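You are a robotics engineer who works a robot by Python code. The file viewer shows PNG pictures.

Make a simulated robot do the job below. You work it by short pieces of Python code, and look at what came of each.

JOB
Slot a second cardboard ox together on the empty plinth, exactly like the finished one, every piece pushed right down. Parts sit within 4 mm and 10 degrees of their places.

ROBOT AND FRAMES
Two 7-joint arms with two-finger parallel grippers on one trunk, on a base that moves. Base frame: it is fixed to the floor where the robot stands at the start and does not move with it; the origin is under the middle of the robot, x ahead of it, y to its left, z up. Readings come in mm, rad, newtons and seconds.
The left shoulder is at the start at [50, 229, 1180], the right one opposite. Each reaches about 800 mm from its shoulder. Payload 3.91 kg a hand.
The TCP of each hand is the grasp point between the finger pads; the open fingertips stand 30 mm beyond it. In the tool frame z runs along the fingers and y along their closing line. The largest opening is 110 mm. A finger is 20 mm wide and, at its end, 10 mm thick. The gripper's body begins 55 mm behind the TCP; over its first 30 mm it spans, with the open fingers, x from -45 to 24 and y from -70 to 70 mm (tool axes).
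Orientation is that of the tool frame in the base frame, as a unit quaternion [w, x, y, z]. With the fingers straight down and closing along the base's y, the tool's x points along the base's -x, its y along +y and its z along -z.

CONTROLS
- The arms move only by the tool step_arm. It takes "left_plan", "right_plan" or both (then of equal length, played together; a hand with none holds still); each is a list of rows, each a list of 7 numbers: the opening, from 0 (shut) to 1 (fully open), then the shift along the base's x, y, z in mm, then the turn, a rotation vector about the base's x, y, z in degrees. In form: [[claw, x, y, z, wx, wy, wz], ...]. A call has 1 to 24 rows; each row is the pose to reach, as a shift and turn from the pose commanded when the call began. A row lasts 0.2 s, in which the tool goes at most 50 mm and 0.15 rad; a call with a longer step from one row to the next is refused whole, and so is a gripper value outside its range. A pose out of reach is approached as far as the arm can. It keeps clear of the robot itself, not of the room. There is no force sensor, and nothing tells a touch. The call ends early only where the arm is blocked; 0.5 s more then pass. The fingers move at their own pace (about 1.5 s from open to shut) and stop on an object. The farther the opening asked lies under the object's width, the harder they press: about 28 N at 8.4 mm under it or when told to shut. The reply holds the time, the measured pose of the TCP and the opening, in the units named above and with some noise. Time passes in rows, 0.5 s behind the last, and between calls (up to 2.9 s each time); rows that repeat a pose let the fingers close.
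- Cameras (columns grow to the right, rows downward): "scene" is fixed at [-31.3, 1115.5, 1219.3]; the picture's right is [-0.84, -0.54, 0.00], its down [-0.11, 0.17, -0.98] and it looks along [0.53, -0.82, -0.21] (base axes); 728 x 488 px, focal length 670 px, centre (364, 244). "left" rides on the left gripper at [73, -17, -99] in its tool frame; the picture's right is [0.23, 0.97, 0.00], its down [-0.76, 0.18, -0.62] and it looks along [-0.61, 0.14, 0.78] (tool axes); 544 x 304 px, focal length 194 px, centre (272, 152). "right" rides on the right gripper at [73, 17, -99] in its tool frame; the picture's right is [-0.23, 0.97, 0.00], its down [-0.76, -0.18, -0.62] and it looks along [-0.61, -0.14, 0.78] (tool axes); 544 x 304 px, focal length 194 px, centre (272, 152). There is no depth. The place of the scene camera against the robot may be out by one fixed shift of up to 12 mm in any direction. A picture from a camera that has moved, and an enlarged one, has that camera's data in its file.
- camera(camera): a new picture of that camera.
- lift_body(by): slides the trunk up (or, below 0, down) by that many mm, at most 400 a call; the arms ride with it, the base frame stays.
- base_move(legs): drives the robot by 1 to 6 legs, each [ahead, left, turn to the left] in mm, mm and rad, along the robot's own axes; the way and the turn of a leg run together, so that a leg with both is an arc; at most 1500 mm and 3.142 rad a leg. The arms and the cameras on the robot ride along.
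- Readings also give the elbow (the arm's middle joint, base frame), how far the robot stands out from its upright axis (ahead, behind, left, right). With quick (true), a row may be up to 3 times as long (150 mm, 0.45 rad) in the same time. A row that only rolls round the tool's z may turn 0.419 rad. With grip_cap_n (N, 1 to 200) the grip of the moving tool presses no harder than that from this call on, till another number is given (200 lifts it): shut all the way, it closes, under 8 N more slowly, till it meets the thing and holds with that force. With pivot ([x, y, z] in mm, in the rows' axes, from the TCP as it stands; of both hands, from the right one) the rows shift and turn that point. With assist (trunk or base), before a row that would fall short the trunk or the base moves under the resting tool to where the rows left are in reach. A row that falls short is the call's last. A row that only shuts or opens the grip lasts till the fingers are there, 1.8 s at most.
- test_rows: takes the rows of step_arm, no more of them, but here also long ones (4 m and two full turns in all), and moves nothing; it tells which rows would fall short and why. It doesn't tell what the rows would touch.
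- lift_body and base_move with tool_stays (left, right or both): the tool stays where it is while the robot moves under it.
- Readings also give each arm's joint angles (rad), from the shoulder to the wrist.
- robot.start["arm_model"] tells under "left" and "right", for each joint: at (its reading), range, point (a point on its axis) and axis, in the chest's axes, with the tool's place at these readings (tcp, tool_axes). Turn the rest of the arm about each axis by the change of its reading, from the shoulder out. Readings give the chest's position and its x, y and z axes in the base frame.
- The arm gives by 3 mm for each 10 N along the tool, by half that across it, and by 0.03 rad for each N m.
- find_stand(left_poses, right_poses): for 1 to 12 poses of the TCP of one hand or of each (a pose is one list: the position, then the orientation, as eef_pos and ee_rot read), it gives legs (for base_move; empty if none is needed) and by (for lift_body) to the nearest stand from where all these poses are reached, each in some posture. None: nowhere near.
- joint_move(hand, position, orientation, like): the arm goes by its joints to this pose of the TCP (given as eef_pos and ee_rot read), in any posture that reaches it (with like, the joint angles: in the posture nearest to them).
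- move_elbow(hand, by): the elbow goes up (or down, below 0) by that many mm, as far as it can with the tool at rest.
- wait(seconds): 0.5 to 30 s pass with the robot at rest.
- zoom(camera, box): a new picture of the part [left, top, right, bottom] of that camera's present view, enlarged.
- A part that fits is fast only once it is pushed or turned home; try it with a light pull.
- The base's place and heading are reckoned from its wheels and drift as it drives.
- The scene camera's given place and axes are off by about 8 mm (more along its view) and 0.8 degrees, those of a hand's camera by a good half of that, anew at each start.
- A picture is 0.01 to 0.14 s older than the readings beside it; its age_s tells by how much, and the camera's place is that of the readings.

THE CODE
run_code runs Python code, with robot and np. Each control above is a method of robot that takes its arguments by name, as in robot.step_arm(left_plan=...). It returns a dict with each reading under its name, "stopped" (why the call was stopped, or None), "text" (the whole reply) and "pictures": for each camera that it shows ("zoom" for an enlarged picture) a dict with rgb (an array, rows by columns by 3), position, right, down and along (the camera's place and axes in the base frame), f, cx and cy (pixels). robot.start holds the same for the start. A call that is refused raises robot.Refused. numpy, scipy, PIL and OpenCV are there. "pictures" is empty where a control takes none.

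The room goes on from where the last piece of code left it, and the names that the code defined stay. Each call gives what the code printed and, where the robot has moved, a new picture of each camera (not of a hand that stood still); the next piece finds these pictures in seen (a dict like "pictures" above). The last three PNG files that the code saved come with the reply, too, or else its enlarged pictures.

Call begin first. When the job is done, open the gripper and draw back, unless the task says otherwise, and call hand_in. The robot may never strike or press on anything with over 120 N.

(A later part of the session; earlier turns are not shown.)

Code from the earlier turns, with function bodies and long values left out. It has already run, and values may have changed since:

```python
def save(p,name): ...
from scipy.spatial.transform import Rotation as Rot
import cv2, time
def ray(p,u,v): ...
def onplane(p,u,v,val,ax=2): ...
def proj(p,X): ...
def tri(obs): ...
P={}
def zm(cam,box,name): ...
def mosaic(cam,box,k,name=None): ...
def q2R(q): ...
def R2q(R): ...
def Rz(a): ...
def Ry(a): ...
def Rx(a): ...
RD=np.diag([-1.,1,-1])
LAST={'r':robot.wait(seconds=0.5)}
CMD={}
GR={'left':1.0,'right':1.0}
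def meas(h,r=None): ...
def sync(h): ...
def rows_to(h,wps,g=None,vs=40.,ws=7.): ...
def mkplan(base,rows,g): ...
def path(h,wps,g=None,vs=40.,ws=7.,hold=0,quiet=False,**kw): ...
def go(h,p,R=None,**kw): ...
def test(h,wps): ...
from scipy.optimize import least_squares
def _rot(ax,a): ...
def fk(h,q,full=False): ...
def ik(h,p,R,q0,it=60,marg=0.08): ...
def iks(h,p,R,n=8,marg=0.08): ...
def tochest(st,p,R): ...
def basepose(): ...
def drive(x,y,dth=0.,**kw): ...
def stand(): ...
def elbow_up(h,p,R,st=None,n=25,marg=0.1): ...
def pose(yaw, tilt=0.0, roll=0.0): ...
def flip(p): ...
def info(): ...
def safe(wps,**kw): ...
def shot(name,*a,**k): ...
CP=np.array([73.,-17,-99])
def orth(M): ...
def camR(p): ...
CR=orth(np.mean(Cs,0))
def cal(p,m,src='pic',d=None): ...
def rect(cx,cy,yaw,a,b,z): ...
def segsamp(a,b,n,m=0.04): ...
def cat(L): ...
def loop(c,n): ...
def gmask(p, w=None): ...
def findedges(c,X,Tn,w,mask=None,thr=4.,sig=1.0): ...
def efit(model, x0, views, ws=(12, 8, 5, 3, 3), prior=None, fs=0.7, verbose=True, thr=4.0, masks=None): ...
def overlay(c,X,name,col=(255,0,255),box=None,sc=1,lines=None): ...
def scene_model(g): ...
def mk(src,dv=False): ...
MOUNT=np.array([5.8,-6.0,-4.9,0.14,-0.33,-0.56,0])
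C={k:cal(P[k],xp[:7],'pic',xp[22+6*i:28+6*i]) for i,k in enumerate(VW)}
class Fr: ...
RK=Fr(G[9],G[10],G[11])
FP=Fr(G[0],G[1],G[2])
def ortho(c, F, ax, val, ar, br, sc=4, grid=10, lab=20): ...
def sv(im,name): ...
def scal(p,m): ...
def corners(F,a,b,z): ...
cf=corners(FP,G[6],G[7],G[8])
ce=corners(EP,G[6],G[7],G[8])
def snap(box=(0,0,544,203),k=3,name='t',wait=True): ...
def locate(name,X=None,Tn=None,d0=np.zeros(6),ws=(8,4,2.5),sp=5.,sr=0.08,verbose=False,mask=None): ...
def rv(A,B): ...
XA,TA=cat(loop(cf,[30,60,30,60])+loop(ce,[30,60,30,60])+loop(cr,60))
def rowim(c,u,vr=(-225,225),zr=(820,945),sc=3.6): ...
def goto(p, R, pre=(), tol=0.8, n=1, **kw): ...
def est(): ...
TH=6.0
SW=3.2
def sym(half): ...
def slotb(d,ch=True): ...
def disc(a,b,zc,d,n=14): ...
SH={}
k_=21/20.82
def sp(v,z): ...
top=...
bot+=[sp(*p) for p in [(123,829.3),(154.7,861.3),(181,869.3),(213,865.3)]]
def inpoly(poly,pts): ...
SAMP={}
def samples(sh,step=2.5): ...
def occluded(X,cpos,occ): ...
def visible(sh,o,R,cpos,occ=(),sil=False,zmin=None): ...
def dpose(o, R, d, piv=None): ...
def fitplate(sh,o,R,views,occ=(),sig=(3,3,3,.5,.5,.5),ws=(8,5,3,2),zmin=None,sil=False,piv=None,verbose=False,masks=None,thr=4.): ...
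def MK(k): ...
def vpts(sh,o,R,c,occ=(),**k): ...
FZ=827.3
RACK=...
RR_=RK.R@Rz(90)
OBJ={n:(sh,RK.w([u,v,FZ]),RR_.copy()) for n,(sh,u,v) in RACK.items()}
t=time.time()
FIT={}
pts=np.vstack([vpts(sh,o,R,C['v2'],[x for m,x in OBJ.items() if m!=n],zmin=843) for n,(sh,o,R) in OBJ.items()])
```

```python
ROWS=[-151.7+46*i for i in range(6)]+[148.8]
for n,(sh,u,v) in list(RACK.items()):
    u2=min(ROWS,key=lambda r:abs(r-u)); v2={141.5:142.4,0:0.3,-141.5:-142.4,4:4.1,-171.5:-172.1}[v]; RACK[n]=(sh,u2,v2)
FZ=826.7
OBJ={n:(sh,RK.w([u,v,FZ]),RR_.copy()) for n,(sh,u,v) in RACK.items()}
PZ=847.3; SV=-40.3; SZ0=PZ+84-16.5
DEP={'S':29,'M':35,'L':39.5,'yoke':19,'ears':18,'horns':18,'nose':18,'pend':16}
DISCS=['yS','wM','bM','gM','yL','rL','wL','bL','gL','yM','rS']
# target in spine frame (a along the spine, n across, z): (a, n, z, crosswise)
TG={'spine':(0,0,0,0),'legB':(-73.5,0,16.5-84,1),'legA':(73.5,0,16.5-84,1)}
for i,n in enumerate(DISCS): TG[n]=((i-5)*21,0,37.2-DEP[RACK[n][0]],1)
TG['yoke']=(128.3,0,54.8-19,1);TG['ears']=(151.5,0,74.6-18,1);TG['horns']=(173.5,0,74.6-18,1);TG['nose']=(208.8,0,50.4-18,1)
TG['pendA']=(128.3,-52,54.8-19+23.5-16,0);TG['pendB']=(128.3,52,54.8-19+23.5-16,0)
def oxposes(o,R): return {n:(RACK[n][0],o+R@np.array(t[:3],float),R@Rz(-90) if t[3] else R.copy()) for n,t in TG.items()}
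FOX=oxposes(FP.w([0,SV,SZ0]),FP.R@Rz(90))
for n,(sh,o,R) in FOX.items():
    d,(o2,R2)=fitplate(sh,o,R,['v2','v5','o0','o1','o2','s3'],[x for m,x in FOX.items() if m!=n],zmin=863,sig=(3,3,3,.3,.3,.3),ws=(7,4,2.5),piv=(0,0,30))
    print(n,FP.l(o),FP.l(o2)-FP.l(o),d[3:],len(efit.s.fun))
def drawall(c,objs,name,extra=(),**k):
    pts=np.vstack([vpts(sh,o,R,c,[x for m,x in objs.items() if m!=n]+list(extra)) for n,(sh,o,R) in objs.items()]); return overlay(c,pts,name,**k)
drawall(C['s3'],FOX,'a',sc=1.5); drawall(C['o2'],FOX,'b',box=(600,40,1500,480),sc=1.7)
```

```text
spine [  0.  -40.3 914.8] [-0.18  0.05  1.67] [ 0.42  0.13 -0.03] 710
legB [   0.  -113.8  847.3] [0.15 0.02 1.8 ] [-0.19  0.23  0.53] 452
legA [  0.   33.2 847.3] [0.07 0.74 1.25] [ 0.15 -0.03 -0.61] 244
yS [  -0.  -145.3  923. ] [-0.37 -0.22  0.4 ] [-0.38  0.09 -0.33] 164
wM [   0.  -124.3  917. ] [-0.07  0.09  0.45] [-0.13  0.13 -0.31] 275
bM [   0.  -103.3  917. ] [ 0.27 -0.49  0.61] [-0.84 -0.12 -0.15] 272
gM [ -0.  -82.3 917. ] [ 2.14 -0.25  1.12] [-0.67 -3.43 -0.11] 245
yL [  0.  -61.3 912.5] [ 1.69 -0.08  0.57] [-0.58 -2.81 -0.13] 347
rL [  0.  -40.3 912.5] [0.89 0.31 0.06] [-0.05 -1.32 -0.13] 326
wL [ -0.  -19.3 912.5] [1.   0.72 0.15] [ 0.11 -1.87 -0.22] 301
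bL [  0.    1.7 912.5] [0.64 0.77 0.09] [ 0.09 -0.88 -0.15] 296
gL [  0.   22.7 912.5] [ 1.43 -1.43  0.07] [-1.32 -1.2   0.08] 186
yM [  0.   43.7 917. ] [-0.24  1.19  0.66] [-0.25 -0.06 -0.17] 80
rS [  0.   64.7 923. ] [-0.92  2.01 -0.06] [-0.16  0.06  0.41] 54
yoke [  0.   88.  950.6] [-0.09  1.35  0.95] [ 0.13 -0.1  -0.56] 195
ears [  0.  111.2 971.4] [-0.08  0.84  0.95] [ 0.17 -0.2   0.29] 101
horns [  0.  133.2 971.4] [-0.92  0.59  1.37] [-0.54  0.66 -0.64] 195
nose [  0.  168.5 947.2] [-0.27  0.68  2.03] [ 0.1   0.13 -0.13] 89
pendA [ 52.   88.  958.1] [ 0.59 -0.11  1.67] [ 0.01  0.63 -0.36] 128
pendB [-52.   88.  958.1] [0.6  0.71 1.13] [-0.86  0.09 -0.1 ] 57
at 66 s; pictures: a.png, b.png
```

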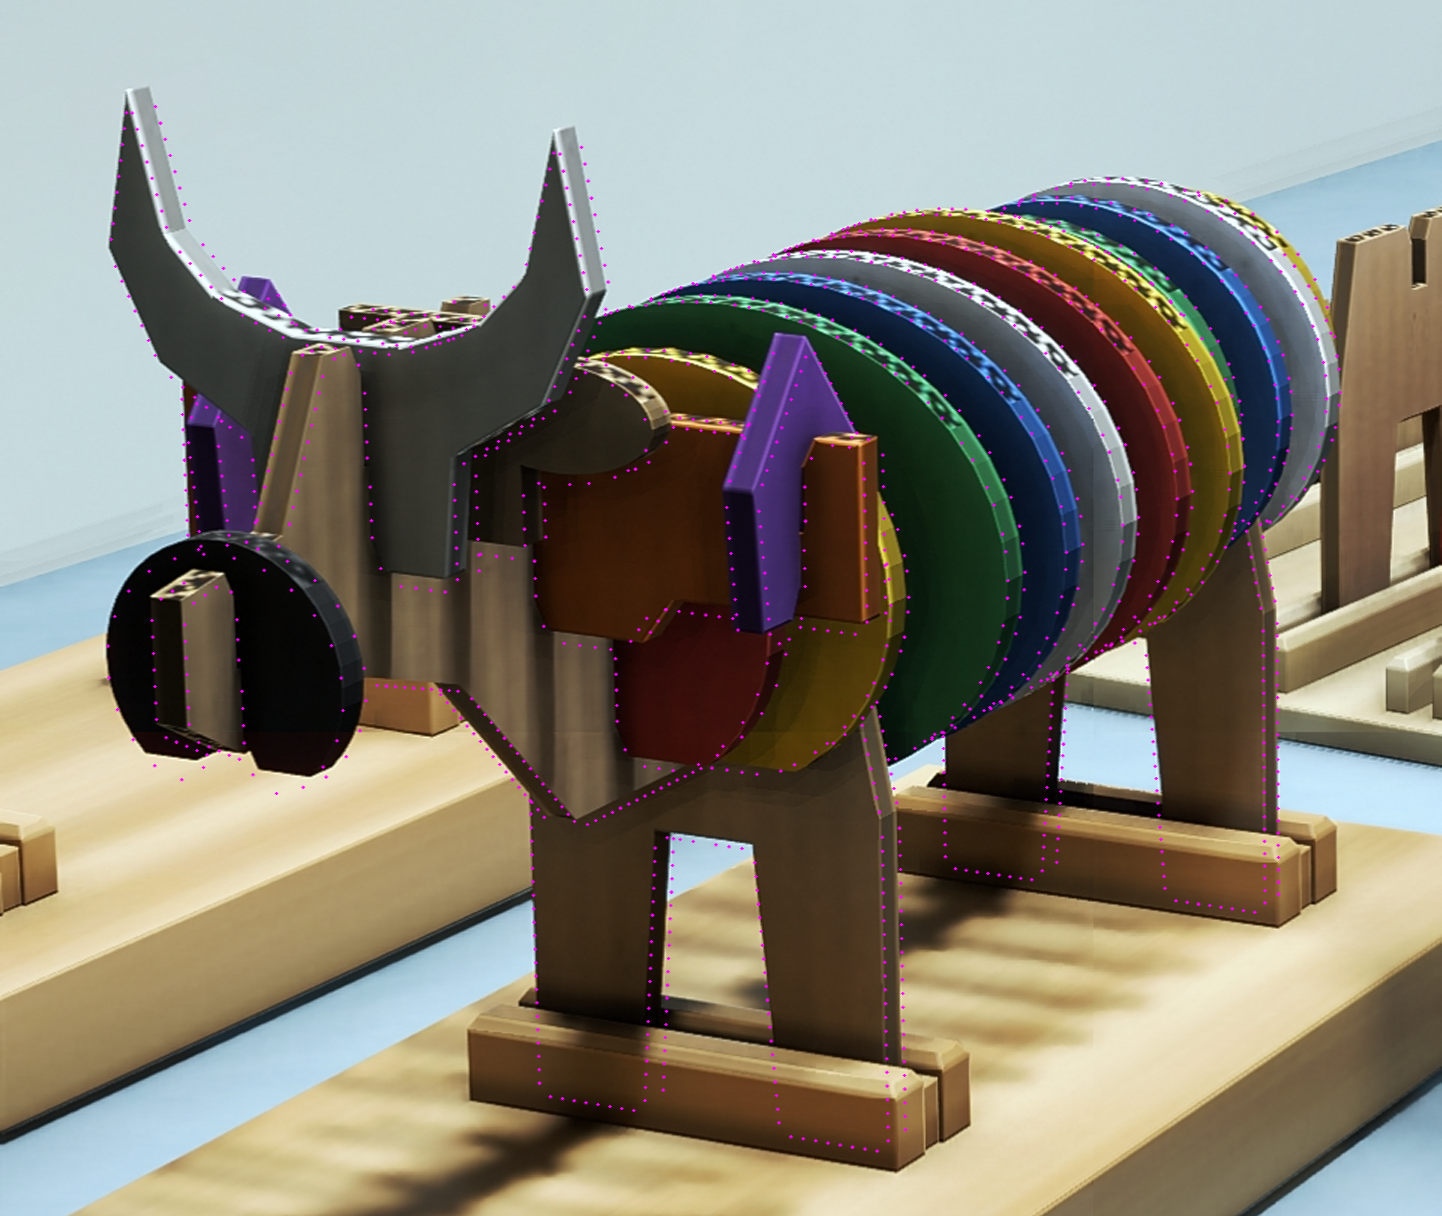

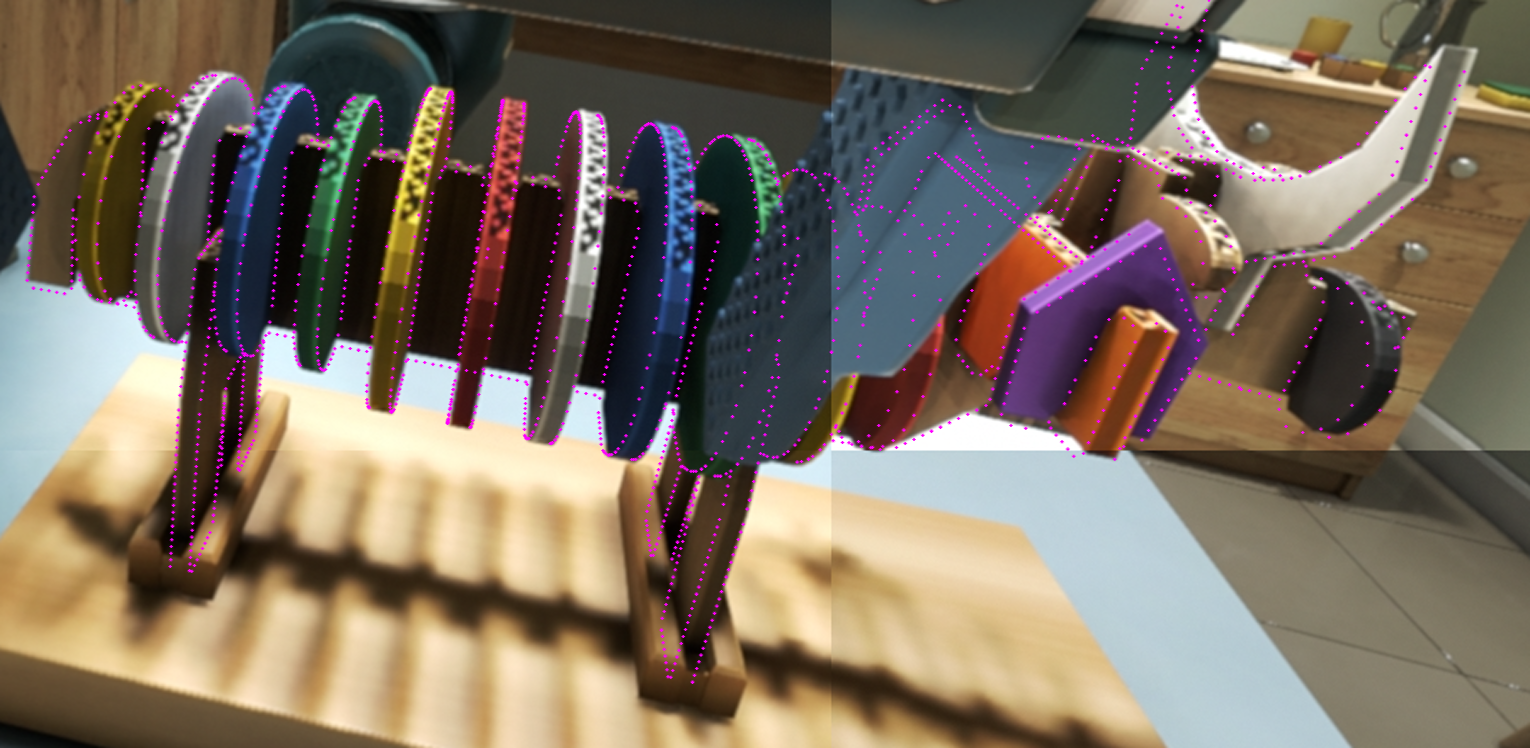

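```python
PZ=848.3; SZ0=PZ+84-16.5
safe([([770,-150,1100],pose(0,10)),([750,-120,1170],pose(93,0))]); info()
pc,Rc=tochest(stand(),[750,-120,1170],pose(93,0)); qq,ok=ik('left',pc,Rc,[1.57,1.6,-1.57,1.6,-1.57,1.57,0]); print(qq,ok,fk('left',qq,True)[2][3])
r=robot.move_elbow(hand='left',by=float(1285-LAST['r']['left_elbow'][2])); LAST['r']=r; info(); print(meas('left')[0])
```

```text
left at [ 750.2 -120.8 1168.9] err [ 0.2 -0.8 -1.1] rot err [ 0.32  0.01 -0.  ] w 109.9
q [0.209, 2.367, -0.787, 1.765, -0.796, 1.091, -0.475] elbow [602.0, 105.8, 1485.6] ["left joints allow a turn about the tool's z of: [2.793, -3.665]"]
[ 1.71  1.87 -1.4   1.77 -1.55  1.87 -0.16] True [-22.16 531.07  -6.38]
q [1.457, 1.887, -1.227, 1.765, -1.491, 1.799, -0.162] elbow [669.7, 161.4, 1288.7] []
[ 750.5 -120.2 1170.6]
at 73 s; pictures: scene, left
```

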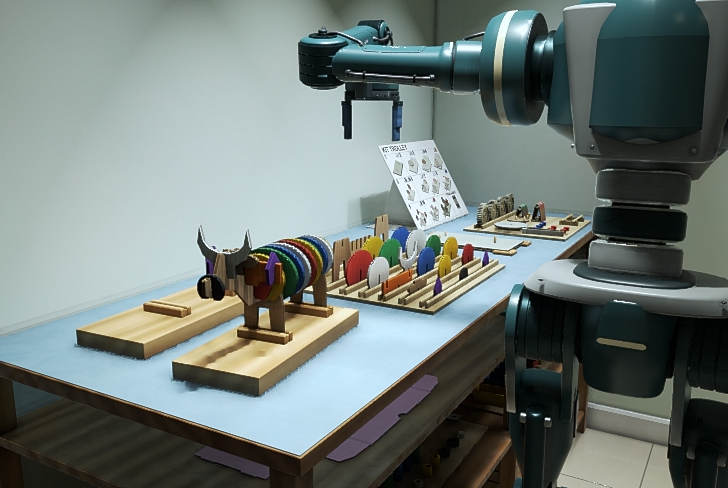

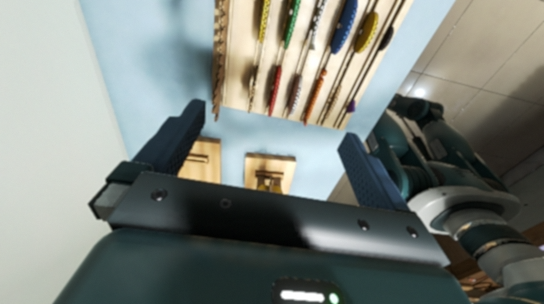

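```python
r=drive(143,-68)
r=robot.base_move(legs=[[0,0,float(np.radians(-72)-basepose()[1])]]); LAST['r']=r; print(r['stopped'],stand())
r=robot.lift_body(by=-55); LAST['r']=r; sync('left'); sync('right'); print(r['stopped'],stand(),meas('left')[0],r['robot x, y, heading']); info()
TRF={'t':np.zeros(3),'R':np.eye(3)}   # map = R*reading + t
def r2m(p,R): return TRF['R']@p+TRF['t'],TRF['R']@R
def m2r(p,R): return TRF['R'].T@(np.asarray(p,float)-TRF['t']),TRF['R'].T@R
def snap(box=(0,0,544,203),k=3,name='t',wait=True):
    if wait: LAST['r']=robot.wait(seconds=0.5)
    q=mosaic('left',list(box),k); q['tcp']=r2m(*meas('left')); q['w']=LAST['r']['left_gripper_width']; q['cmd']=r2m(*CMD['left']); q['q']=np.array(LAST['r']['left_joint angles'])
    q=flip(q); Rt=camR(q)@CR.T; q['raw']=(q['position']-Rt@CP,Rt); q['pic']=r2m(*q['raw']); P[name]=q; C[name]=cal(q,MOUNT); return q
def est():
    r=LAST['r']; p=r['pictures'].get('left') or robot.camera(camera='left')['pictures']['left']
    Rt=camR(p)@CR.T; t=p['position']-Rt@CP; t2,R2=meas('left')
    return r2m((t+t2+[0,0,-1.0])/2,Rt)
def nudge(e,er=(0,0,0),**kw):
    return go('left',CMD['left'][0]+TRF['R'].T@np.asarray(e,float),Rot.from_rotvec(np.radians(er)).as_matrix()@CMD['left'][1],quiet=True,**kw)
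def goto(p,R,pre=(),tol=1.0,n=1,quiet=False,**kw):
    p=np.array(p,float); safe([m2r(a,b) for a,b in list(pre)+[(p,R)]],quiet=True,**kw)
    for i in range(n):
        t,Rt=est(); e=p-t; er=rv(R,Rt)
        if np.linalg.norm(e)<tol and np.linalg.norm(er)<0.25: break
        nudge(e,er)
    t,Rt=est()
    if not quiet: print('at',t,'err',t-p,rv(Rt,R),'elbow z',LAST['r']['left_elbow'][2],'q',LAST['r']['left_joint angles'])
for n in list(FOX):
    sh,o,R=FOX[n]; FOX[n]=(sh,o+[0,0,1.0],R)
NEW={}; HELD={}
def world(): return {**{'r_'+k:v for k,v in OBJ.items()},**{'f_'+k:v for k,v in FOX.items()},**{'n_'+k:v for k,v in NEW.items()}}
def statics(c,parts=('base',),extra=(),near=450):
    W=world(); occ=list(W.values())+list(extra); Xs=[];Ts=[]
    if 'base' in parts:
        v=~occluded(XA,c['position'],occ); Xs.append(XA[v]);Ts.append(TA[v])
    for n,(sh,o,R) in W.items():
        if (n[0] in parts or n in parts) and np.linalg.norm(o-c['position'])<near:
            v=visible(sh,o,R,c['position'],[x for m,x in W.items() if m!=n and np.linalg.norm(x[1]-o)<400]+list(extra),sil=True,zmin=843 if n[0]=='r' else 864)
            Xs.append(samples(sh)[0][v]@R.T+o);Ts.append(samples(sh)[1][v]@R.T)
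    return np.vstack(Xs),np.vstack(Ts)
goto([760,-100,1100],pose(180,-5),pre=[([760,-100,1130],pose(140,0))])
q=snap(); X,Tn=statics(C['t']); d=locate('t',X,Tn,ws=(20,14,8,4,2.5),sp=15,sr=0.5,verbose=True); print(d); overlay(C['t'],X,'a')
```

```text
None [142.8, -70.7, -1.456] [142.4, -71.1, 1272.1] -83.68448534504262
None (np.float64(142.1), np.float64(-70.8), np.float64(-71.96546104122069), np.float64(1272.2))
None (np.float64(141.5), np.float64(-69.7), np.float64(-71.9346728605931), np.float64(1218.6)) [ 774.1 -138.3 1114.4] [143.6, -70.2, -1.253]
q [1.484, 1.883, -1.241, 1.763, -1.496, 1.812, -0.162] elbow [635.8, 121.2, 1230.9] []
at [ 761.5  -100.93 1100.57] err [ 1.5  -0.93  0.57] [ 0.2  -0.02 -0.14] elbow z 1262.7 q [1.271, 2.087, -1.169, 1.929, -1.463, 1.613, 1.127]
{'t': (178, 0.83)}
[20.93 16.97 -4.5  -2.82  4.87  0.79]
at 81 s; pictures: scene, right, left, a.png
```

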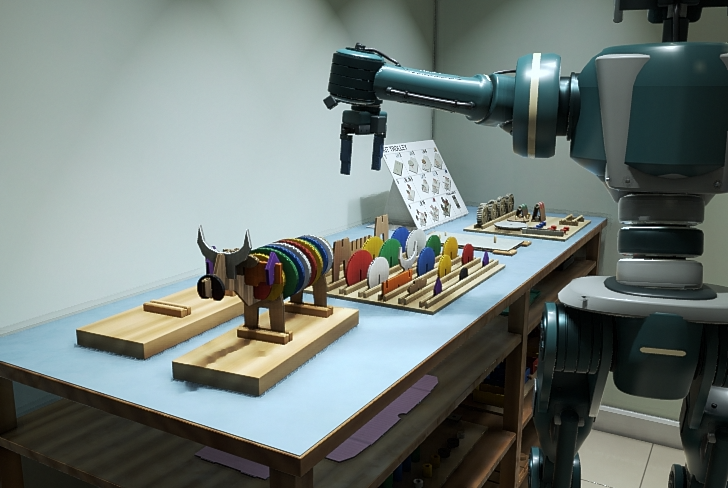

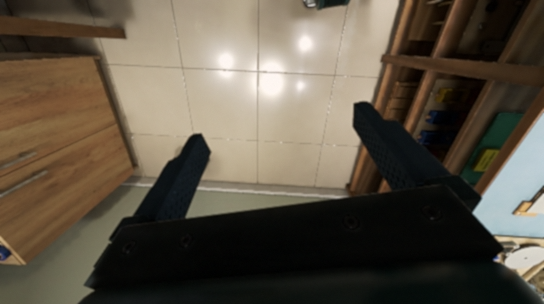

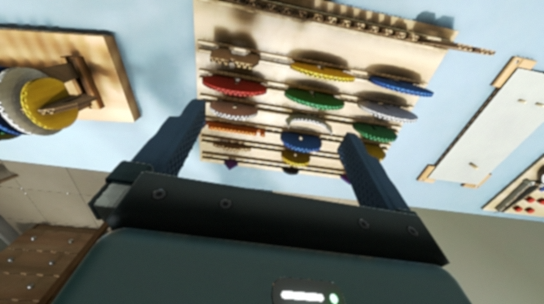

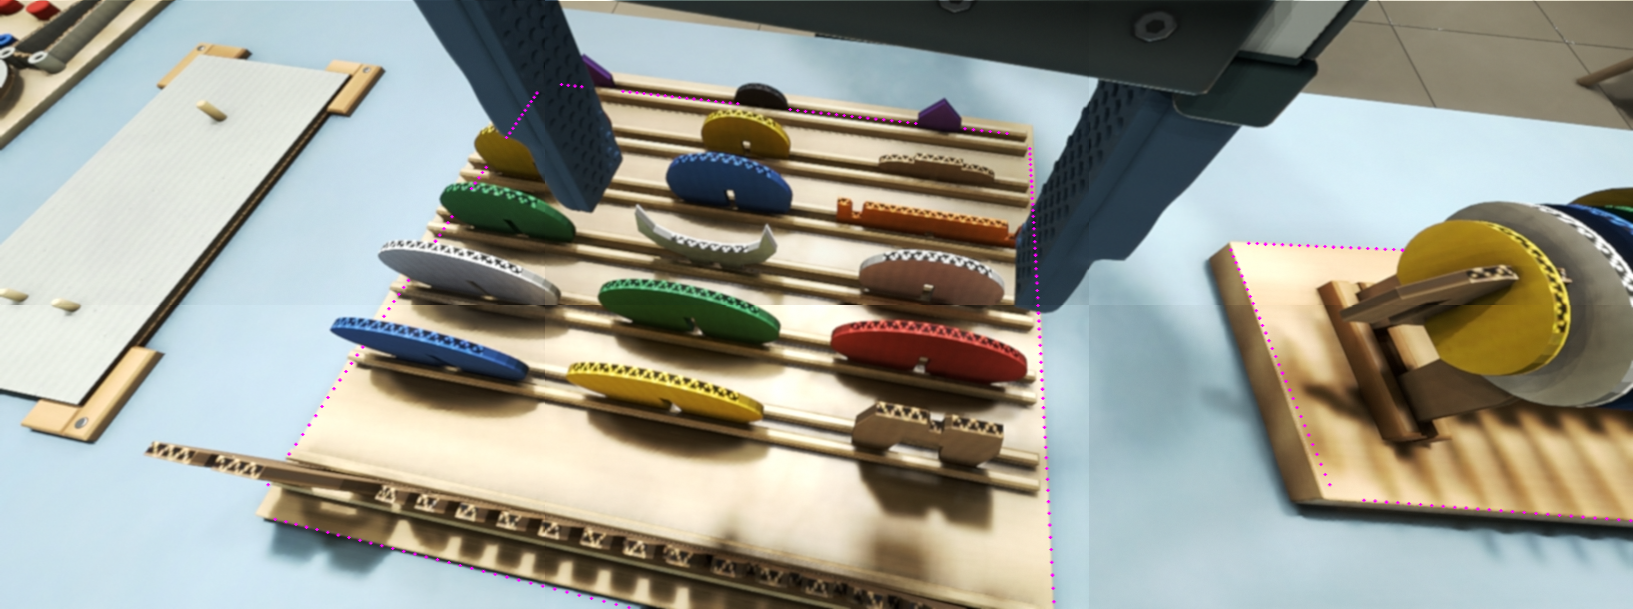

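```python
def efit(model,x0,views,ws=(12,8,5,3,3),prior=None,fs=0.7,verbose=True,thr=4.,masks=None):
    x=np.array(x0,float); masks=masks or {k:MK(k) for k in views}
    for k in views:
        if '_im' not in P[k]: P[k]['_im']=cv2.GaussianBlur(P[k]['rgb'].astype(np.float32),(0,0),1.0)
    for w in ws:
        E={}; f=max(fs,w/4)
        for k in views:
            c,X,Tn=model(x,k); E[k]=findedges(c,X,Tn,w,masks[k],thr)
        def res(x,split=False):
            out={}
            for k in views:
                c,X,Tn=model(x,k); i,uv,n=E[k]; out[k]=((proj(c,X[i])-uv)*n).sum(1)
            if split: return out
            r=np.concatenate(list(out.values())); r=np.sign(r)*np.sqrt(np.log1p((r/f)**2))*0.5
            return np.concatenate([r]+([prior(x)] if prior else []))
        s=least_squares(res,x,max_nfev=15); x=s.x
    rr=res(x,True); efit.q={k:(len(v),round(float(np.median(np.abs(v))),2) if len(v) else None) for k,v in rr.items()}
    if verbose: print(efit.q)
    efit.E=E; efit.s=s
    return x
def escore(c,X,Tn,mask,gx,gy):
    H,W=mask.shape; uv=proj(c,X); t=proj(c,X+Tn*0.5)-uv; t/=np.linalg.norm(t,axis=1)[:,None]+1e-9
    ok=((X-c['position'])@c['along']>20)&(uv[:,0]>2)&(uv[:,0]<W-2)&(uv[:,1]>2)&(uv[:,1]<H-2); u=uv[ok,0].astype(int); v=uv[ok,1].astype(int); t=t[ok]
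    g=np.linalg.norm(-gx[v,u]*t[:,1:2]+gy[v,u]*t[:,0:1],axis=1); return np.sum(np.minimum(g,12)*(mask[v,u]==0))
def coarse(name,X,Tn,rng_=16,step=2,yaws=(-1,-.5,0,.5,1)):
    p=P[name]; im=cv2.GaussianBlur(p['rgb'].astype(np.float32),(0,0),2.0); gy,gx=np.gradient(im,axis=(0,1)); best=(-1,None); m=MK(name)
    for a in yaws:
        c=cal(p,MOUNT,'pic',np.array([0,0,0,0,0,a])); p0=c['position'].copy()
        for dx in np.arange(-rng_,rng_+.1,step):
            for dy in np.arange(-rng_,rng_+.1,step):
                c['position']=p0+[dx,dy,0]; s=escore(c,X,Tn,m,gx,gy)
                if s>best[0]: best=(s,np.array([dx,dy,0,0,0,a]))
    return best[1]
def locate(name,X,Tn,d0=np.zeros(6),ws=(6,4,2.5),sp=(1.5,1.5,1.0),sr=(.08,.08,.08),verbose=False,mask=None):
    sg=np.r_[np.ones(3)*sp,np.ones(3)*sr]
    d=efit(lambda d,k:(cal(P[k],MOUNT,'pic',d),X,Tn),d0,[name],ws=ws,prior=lambda d:(d-d0)/sg,verbose=verbose,masks=None if mask is None else {name:mask})
    p=P[name]; p['d']=d; p['true']=(p['pic'][0]+d[:3],Rot.from_rotvec(np.radians(d[3:])).as_matrix()@p['pic'][1]); C[name]=cal(p,MOUNT,'pic',d)
    return d
def reloc(name,parts=('base','r','f','n'),extra=()):
    C[name]=cal(P[name],MOUNT); X,Tn=statics(C[name],parts,extra); d0=coarse(name,X,Tn); C[name]=cal(P[name],MOUNT,'pic',d0); X,Tn=statics(C[name],parts,extra)
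    d=locate(name,X,Tn,d0,sp=(3,3,1),sr=(.08,.08,.5),verbose=True); print('coarse',d0,'fine',d)
    p=P[name]; Z=Rz(rv(p['true'][1],p['raw'][1])[2]); TRF['R']=Z; TRF['t']=p['true'][0]-Z@p['raw'][0]; TRF['t'][2]=0
    return X
t=time.time(); X=reloc('t'); print(time.time()-t,TRF); overlay(C['t'],X,'a')
```

```text
{'t': (951, 0.84)}
coarse [-2.  0.  0.  0.  0.  0.] fine [-1.9   0.21 -0.05  0.01 -0.04  0.03]
2.5309975147247314 {'t': array([-1.94, -0.12,  0.  ]), 'R': array([[ 1., -0.,  0.],
       [ 0.,  1.,  0.],
       [ 0.,  0.,  1.]])}
at 81 s; pictures: a.png
```

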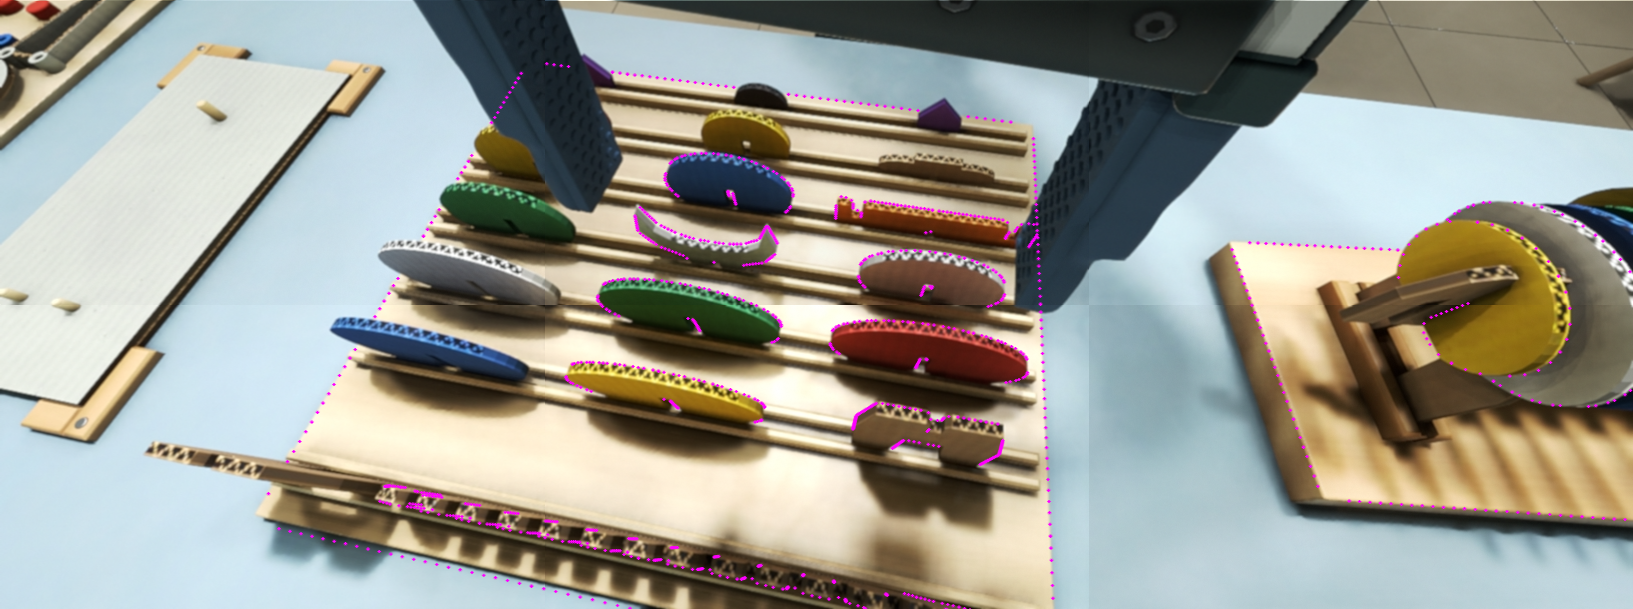

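```python
def rackedges(g): return cat(loop(RK.w([[g[0],g[2],g[4]],[g[1],g[2],g[4]],[g[1],g[3],g[4]],[g[0],g[3],g[4]]]),60))
P['t1']=P['t'];C['t1']=C['t']
vs=['v2','v5','o0','o1','o3','v6','t1','s2']
for k in vs: C[k]['_im']=cv2.GaussianBlur(C[k]['rgb'].astype(np.float32),(0,0),1.0)
g=efit(lambda g,k:(C[k],*rackedges(g)),[-176.5,174,-220,220,826.7],vs,ws=(3,2.5),prior=lambda g:[(g[4]-826.7)/0.3]); print(g)
XA,TA=cat(loop(cf,[30,60,30,60])+loop(ce,[30,60,30,60])+[rackedges(g)])
def toolpose(o,R,a,ztip):
    # tool with fingertips at local height ztip of the plate, a along it; tool x = -local a axis
    Rt=R@RD; return o+R@np.array([a,0,ztip+30.]),Rt
def fingerlines(t,Rt,w):
    L=[]
    for s in (-1,1):
        y0,y1=s*w/2,s*(w/2+10)
        L+=[np.array([[10,y0,-20],[10,y0,30],[-10,y0,30],[-10,y0,-20]]),np.array([[10,y0,30],[10,y1,30],[10,y1,10]])]
    return [l@Rt.T+t for l in L]
n='legB'; sh,o,R=OBJ[n]; pg,Rg=toolpose(o,R,0,100-35); print(pg,rv(Rg,pose(93.75)))
goto(pg+[0,0,60],Rg,pre=[([790,-200,1100],pose(130)),(pg+[0,0,130],Rg)],g=24/110)
q=snap((136,0,408,203),4); X,Tn=statics(C['t'],('base','r')); d=locate('t',X,Tn,verbose=True); print(d,q['true'][0]-pg,rv(q['true'][1],Rg),q['w'])
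overlay(C['t'],X,'a',lines=fingerlines(*q['true'],q['w']))
```

```text
{'v2': (113, 0.12), 'v5': (119, 0.12), 'o0': (182, 0.47), 'o1': (112, 0.15), 'o3': (61, 0.54), 'v6': (84, 0.38), 't1': (147, 0.46), 's2': (145, 0.12)}
[-176.87  174.03 -220.66  220.57  826.5 ]
[ 863.86 -348.8   921.7 ] [ 0.    0.   -0.01]
at [ 865.41 -348.61  980.75] err [ 1.55  0.19 -0.95] [ 0.03 -0.08  0.12] elbow z 1174.1 q [1.21, 1.054, -1.051, 0.778, -1.84, 1.585, -0.572]
{'t': (227, 0.75)}
[-1.23 -0.15  1.08  0.01 -0.02 -0.04] [ 0.69 -1.04 60.3 ] [ 0.05 -0.11  0.13] 23.6
at 86 s; pictures: scene, left, a.png
```

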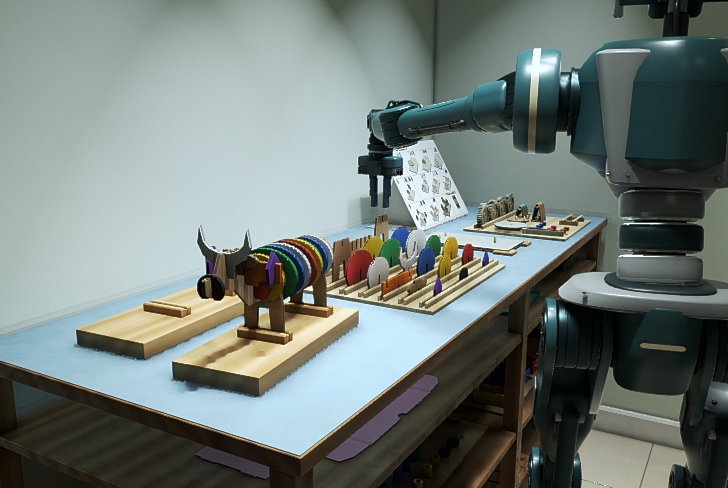

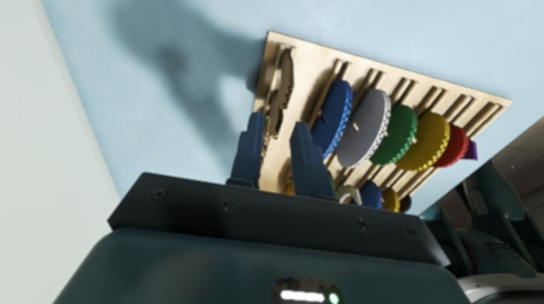

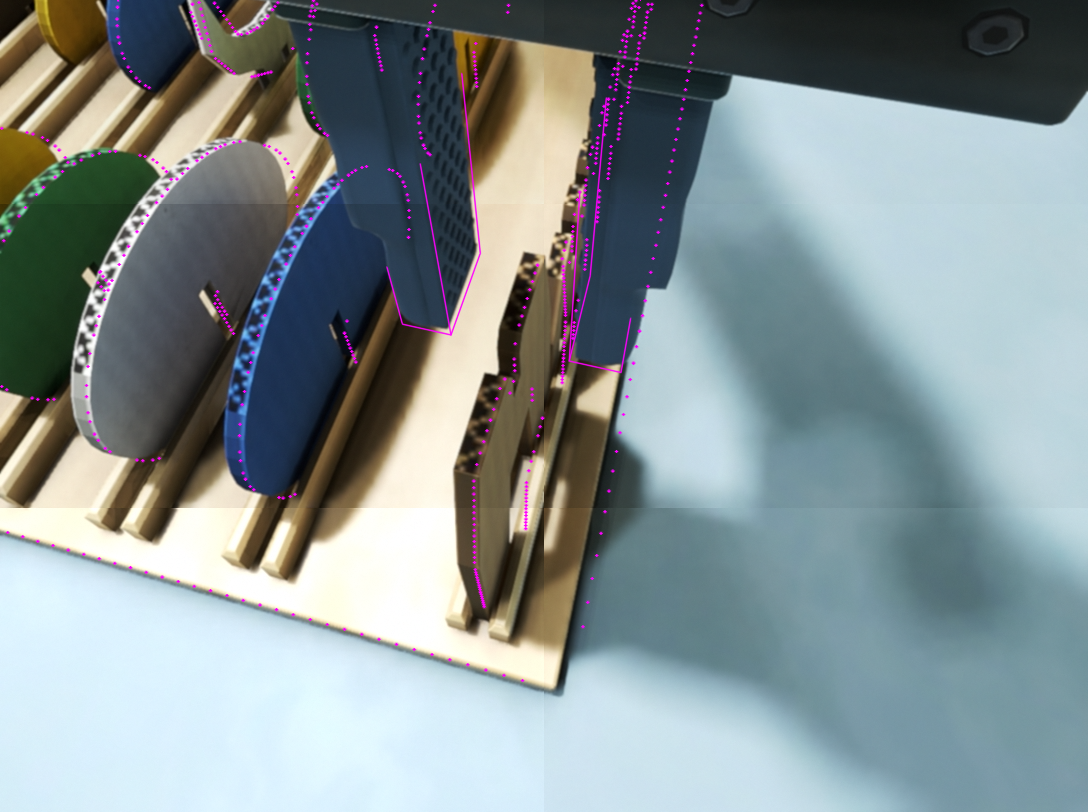

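```python
def coarse(name,X,Tn,rng_=8,step=1,yaws=(0,),zs=(0,)):
    p=P[name]; im=cv2.GaussianBlur(p['rgb'].astype(np.float32),(0,0),1.5); gy,gx=np.gradient(im,axis=(0,1)); out=[]; m=MK(name)
    for a in yaws:
        c=cal(p,MOUNT,'pic',np.array([0,0,0,0,0,a])); p0=c['position'].copy()
        for dz in zs:
          for dx in np.arange(-rng_,rng_+.1,step):
            for dy in np.arange(-rng_,rng_+.1,step):
                c['position']=p0+[dx,dy,dz]; out.append((escore(c,X,Tn,m,gx,gy),dx,dy,dz,a))
    out.sort(reverse=True); coarse.top=np.array(out[:6]); s,dx,dy,dz,a=out[0]
    return np.array([dx,dy,dz,0,0,a])
for nm in ('t','t1'):
    C[nm]=cal(P[nm],MOUNT); X,Tn=statics(C[nm],('base','r','f'),near=600); d0=coarse(nm,X,Tn,8,1,yaws=np.arange(-1.5,1.51,.25)); print(coarse.top)
    d=locate(nm,X,Tn,d0,ws=(4,2.5,2),sp=(2,2,1.5),sr=(.1,.1,.3),verbose=True); print(nm,d,'true-raw',P[nm]['true'][0]-P[nm]['raw'][0],rv(P[nm]['true'][1],P[nm]['raw'][1]),P[nm]['raw'][0])
    overlay(C[nm],X,'a' if nm=='t' else 'b')
```

```text
[[3580.22    3.      0.      0.     -0.25]
 [3482.62    3.      1.      0.      0.25]
 [3471.53    3.      1.      0.      0.  ]
 [3435.19    3.      0.      0.      0.  ]
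 [3432.77    3.      0.      0.     -0.5 ]
 [3380.      3.      1.      0.     -0.25]]
{'t': (317, 0.48)}
t [ 2.99  0.27  0.28 -0.02 -0.03 -0.09] true-raw [1.2  0.53 0.28] [-0.02 -0.03 -0.07] [ 867.56 -349.95  980.91]
[[15854.41    -1.       0.       0.       0.  ]
 [15565.84    -1.       1.       0.       0.  ]
 [15523.18    -1.      -1.       0.       0.  ]
 [15322.12    -2.       1.       0.       0.25]
 [15292.61    -2.       0.       0.       0.  ]
 [15192.58    -2.       1.       0.       0.  ]]
{'t1': (1461, 0.64)}
t1 [-1.74  0.34  0.45 -0.04 -0.05  0.05] true-raw [-1.74  0.34  0.45] [-0.04 -0.05  0.05] [ 762.08 -101.14 1100.04]
at 86 s; pictures: a.png, b.png
```

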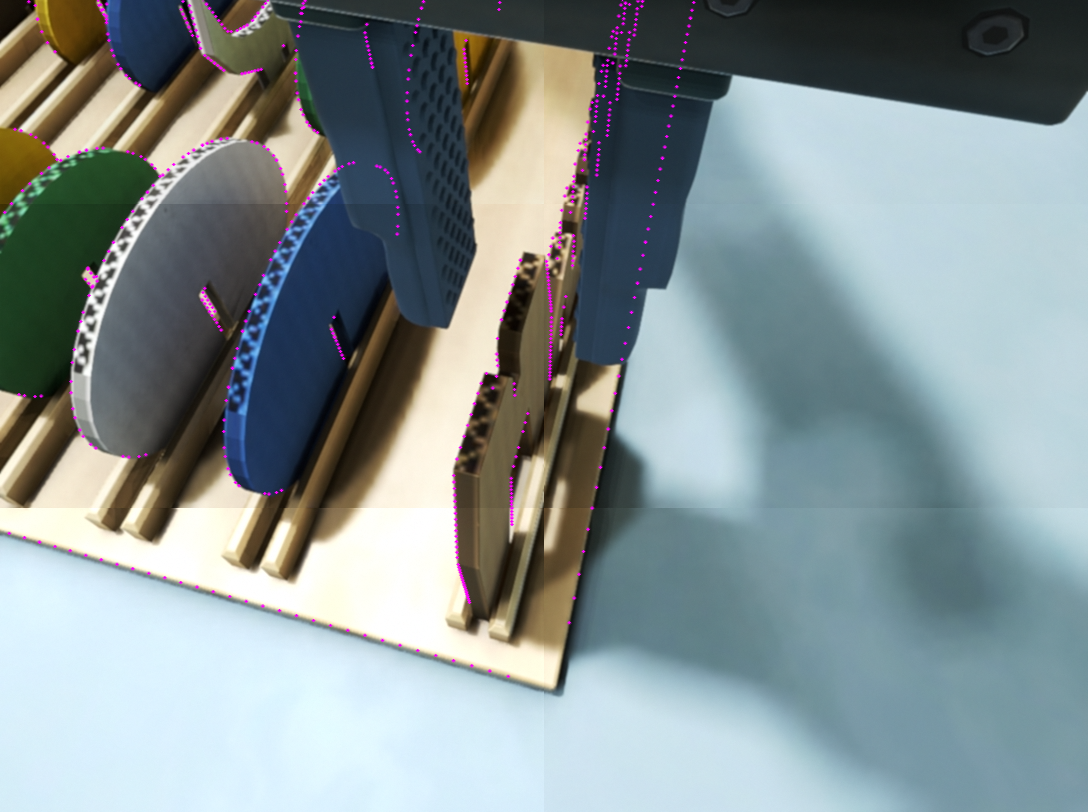

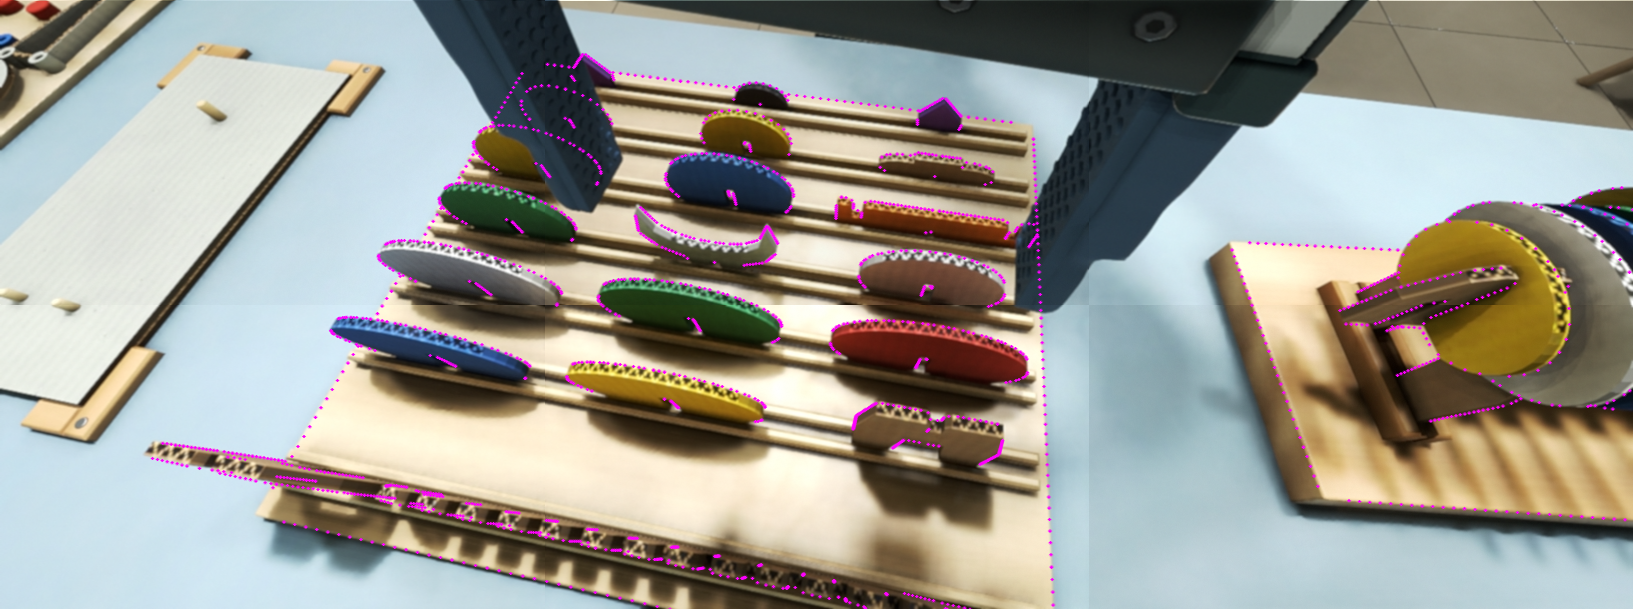

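```python
TRF['R']=np.eye(3); TRF['t']=np.array([-0.3,0.4,0])
def heldobjs(tp):
    return [(sh,tp[0]+tp[1]@o,tp[1]@R) for sh,o,R in HELD.values()]
def look(parts=('base','r'),box=(136,0,408,152),k=4,rng_=6,near=450,name='t'):
    q=snap(box,k,name); X,Tn=statics(C[name],parts,heldobjs(q['pic']),near=near)
    d0=coarse(name,X,Tn,rng_,1); d=locate(name,X,Tn,d0,ws=(4,2.5,2),sp=(2,2,1.2),sr=(.1,.1,.15)); q['X']=X; q['fq']=efit.q[name]
    return q
def servo(pt,Rt,parts=('base','r'),tol=0.6,ztol=1.5,n=3,**kw):
    for i in range(n+1):
        q=look(parts,**kw); e=pt-q['true'][0]; er=rv(Rt,q['true'][1])
        print(' servo err',-e,-er,'d',q['d'][:3],q['fq'])
        if (np.abs(e[:2]).max()<tol and abs(e[2])<ztol and np.abs(er).max()<0.35) or i==n: break
        if np.abs(e).max()>12: raise RuntimeError('big')
        nudge(e,er*(np.abs(er)>0.15))
    return q
def show(q,name,sc=1,extra=None):
    X=q['X'] if extra is None else np.vstack([q['X'],extra]); nm=[k for k in P if P[k] is q][0]
    m=MK(nm); uv=proj(C[nm],X).astype(int); H,W=m.shape; ok=(uv[:,0]>=0)&(uv[:,0]<W)&(uv[:,1]>=0)&(uv[:,1]<H); X=X[ok]; uv=uv[ok]
    return overlay(C[nm],X[m[uv[:,1],uv[:,0]]==0],name,sc=sc)
nudge([-3.5,0,0])
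q=servo(pg+[0,0,60],Rg,tol=1.0,n=2)
nudge(pg-q['true'][0],vs=15)
q=servo(pg,Rg,n=2); show(q,'a')
```

```text
servo err [1.49 1.02 0.3 ] [-0.01 -0.13  0.17] d [2.02 0.62 0.51] (223, 0.37)
 servo err [-0.22 -0.28  0.27] [ 0.05 -0.14  0.15] d [ 2.1   0.67 -0.92] (219, 0.31)
 servo err [ 0.7  -1.71  0.85] [ 0.07 -0.04  0.12] d [ 2.13 -0.4   0.08] (121, 0.39)
 servo err [-0.49  0.11 -0.23] [ 0.03 -0.04  0.11] d [ 2.13 -0.71  1.25] (122, 0.37)
at 91 s; pictures: scene, left, a.png
```

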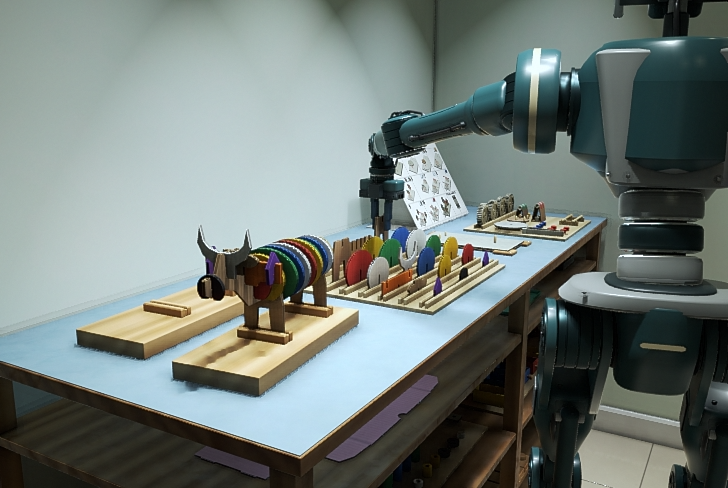

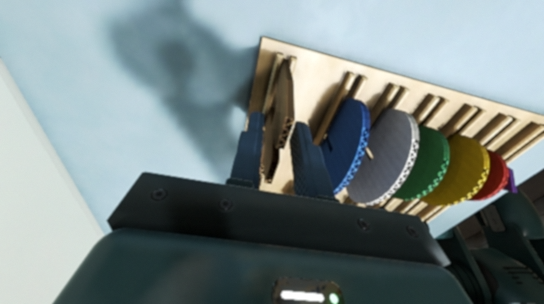

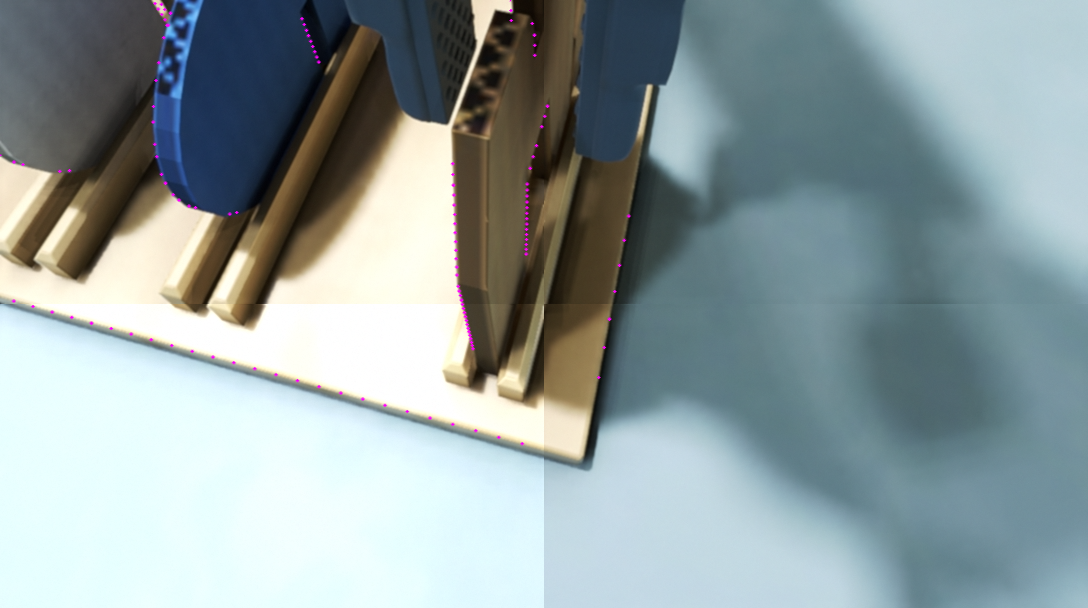

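```python
def grip(g,rows=1,**kw):
    GR['left']=g; r=robot.step_arm(left_plan=[[float(g),0,0,0,0,0,0]]*rows,**kw); LAST['r']=r
    if r['stopped']: print(r['text'])
    return r['left_gripper_width']
def fitheld(name='t',sig=(2,1,2,.7,1.0,.7),ws=(8,5,3,2),occ=()):
    # refine the held plate's pose in the tool frame from this picture
    n=list(HELD)[0]; q=P[name]; tp=q.get('true',q['pic']); sh,o,R=heldobjs(tp)[0]
    piv=(tp[0]+tp[1]@[0,0,22]-o)@R
    d,(o2,R2)=fitplate(sh,o,R,[name],occ,sig=sig,ws=ws,piv=piv,sil=False)
    return d,(sh,tp[1].T@(o2-tp[0]),tp[1].T@R2)
print(grip(0.0,2))
q=look(); tp=q['true']; print(tp[0]-pg,rv(tp[1],Rg),q['fq'])
sh,o,R=OBJ.pop(n); HELD[n]=(sh,tp[1].T@(o-tp[0]),tp[1].T@R); print(HELD[n][1],fitheld()[0],efit.q)
nudge([0,0,25],vs=8); nudge([0,0,60],vs=25)
q=look(); d,h=fitheld(); print(d,efit.q,h[1],LAST['r']['left_gripper_width'])
HELD[n]=h; ho=heldobjs(q['true'])[0]; show(q,'a',extra=vpts(*ho,C['t']))
```

```text
5.7
[0.   0.16 0.3 ] [ 0.03 -0.01 -0.05] (125, 0.46)
[ 0.21  0.04 95.3 ] [ 1.71  0.27 -1.34  0.56 -0.73 -1.17] {'t': (97, 0.26)}
[ 1.96  1.01 -5.85 -0.31  0.62 -0.22] {'t': (104, 0.4)} [ -0.95   0.66 101.14] 5.7
at 95 s; pictures: scene, left, a.png
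```

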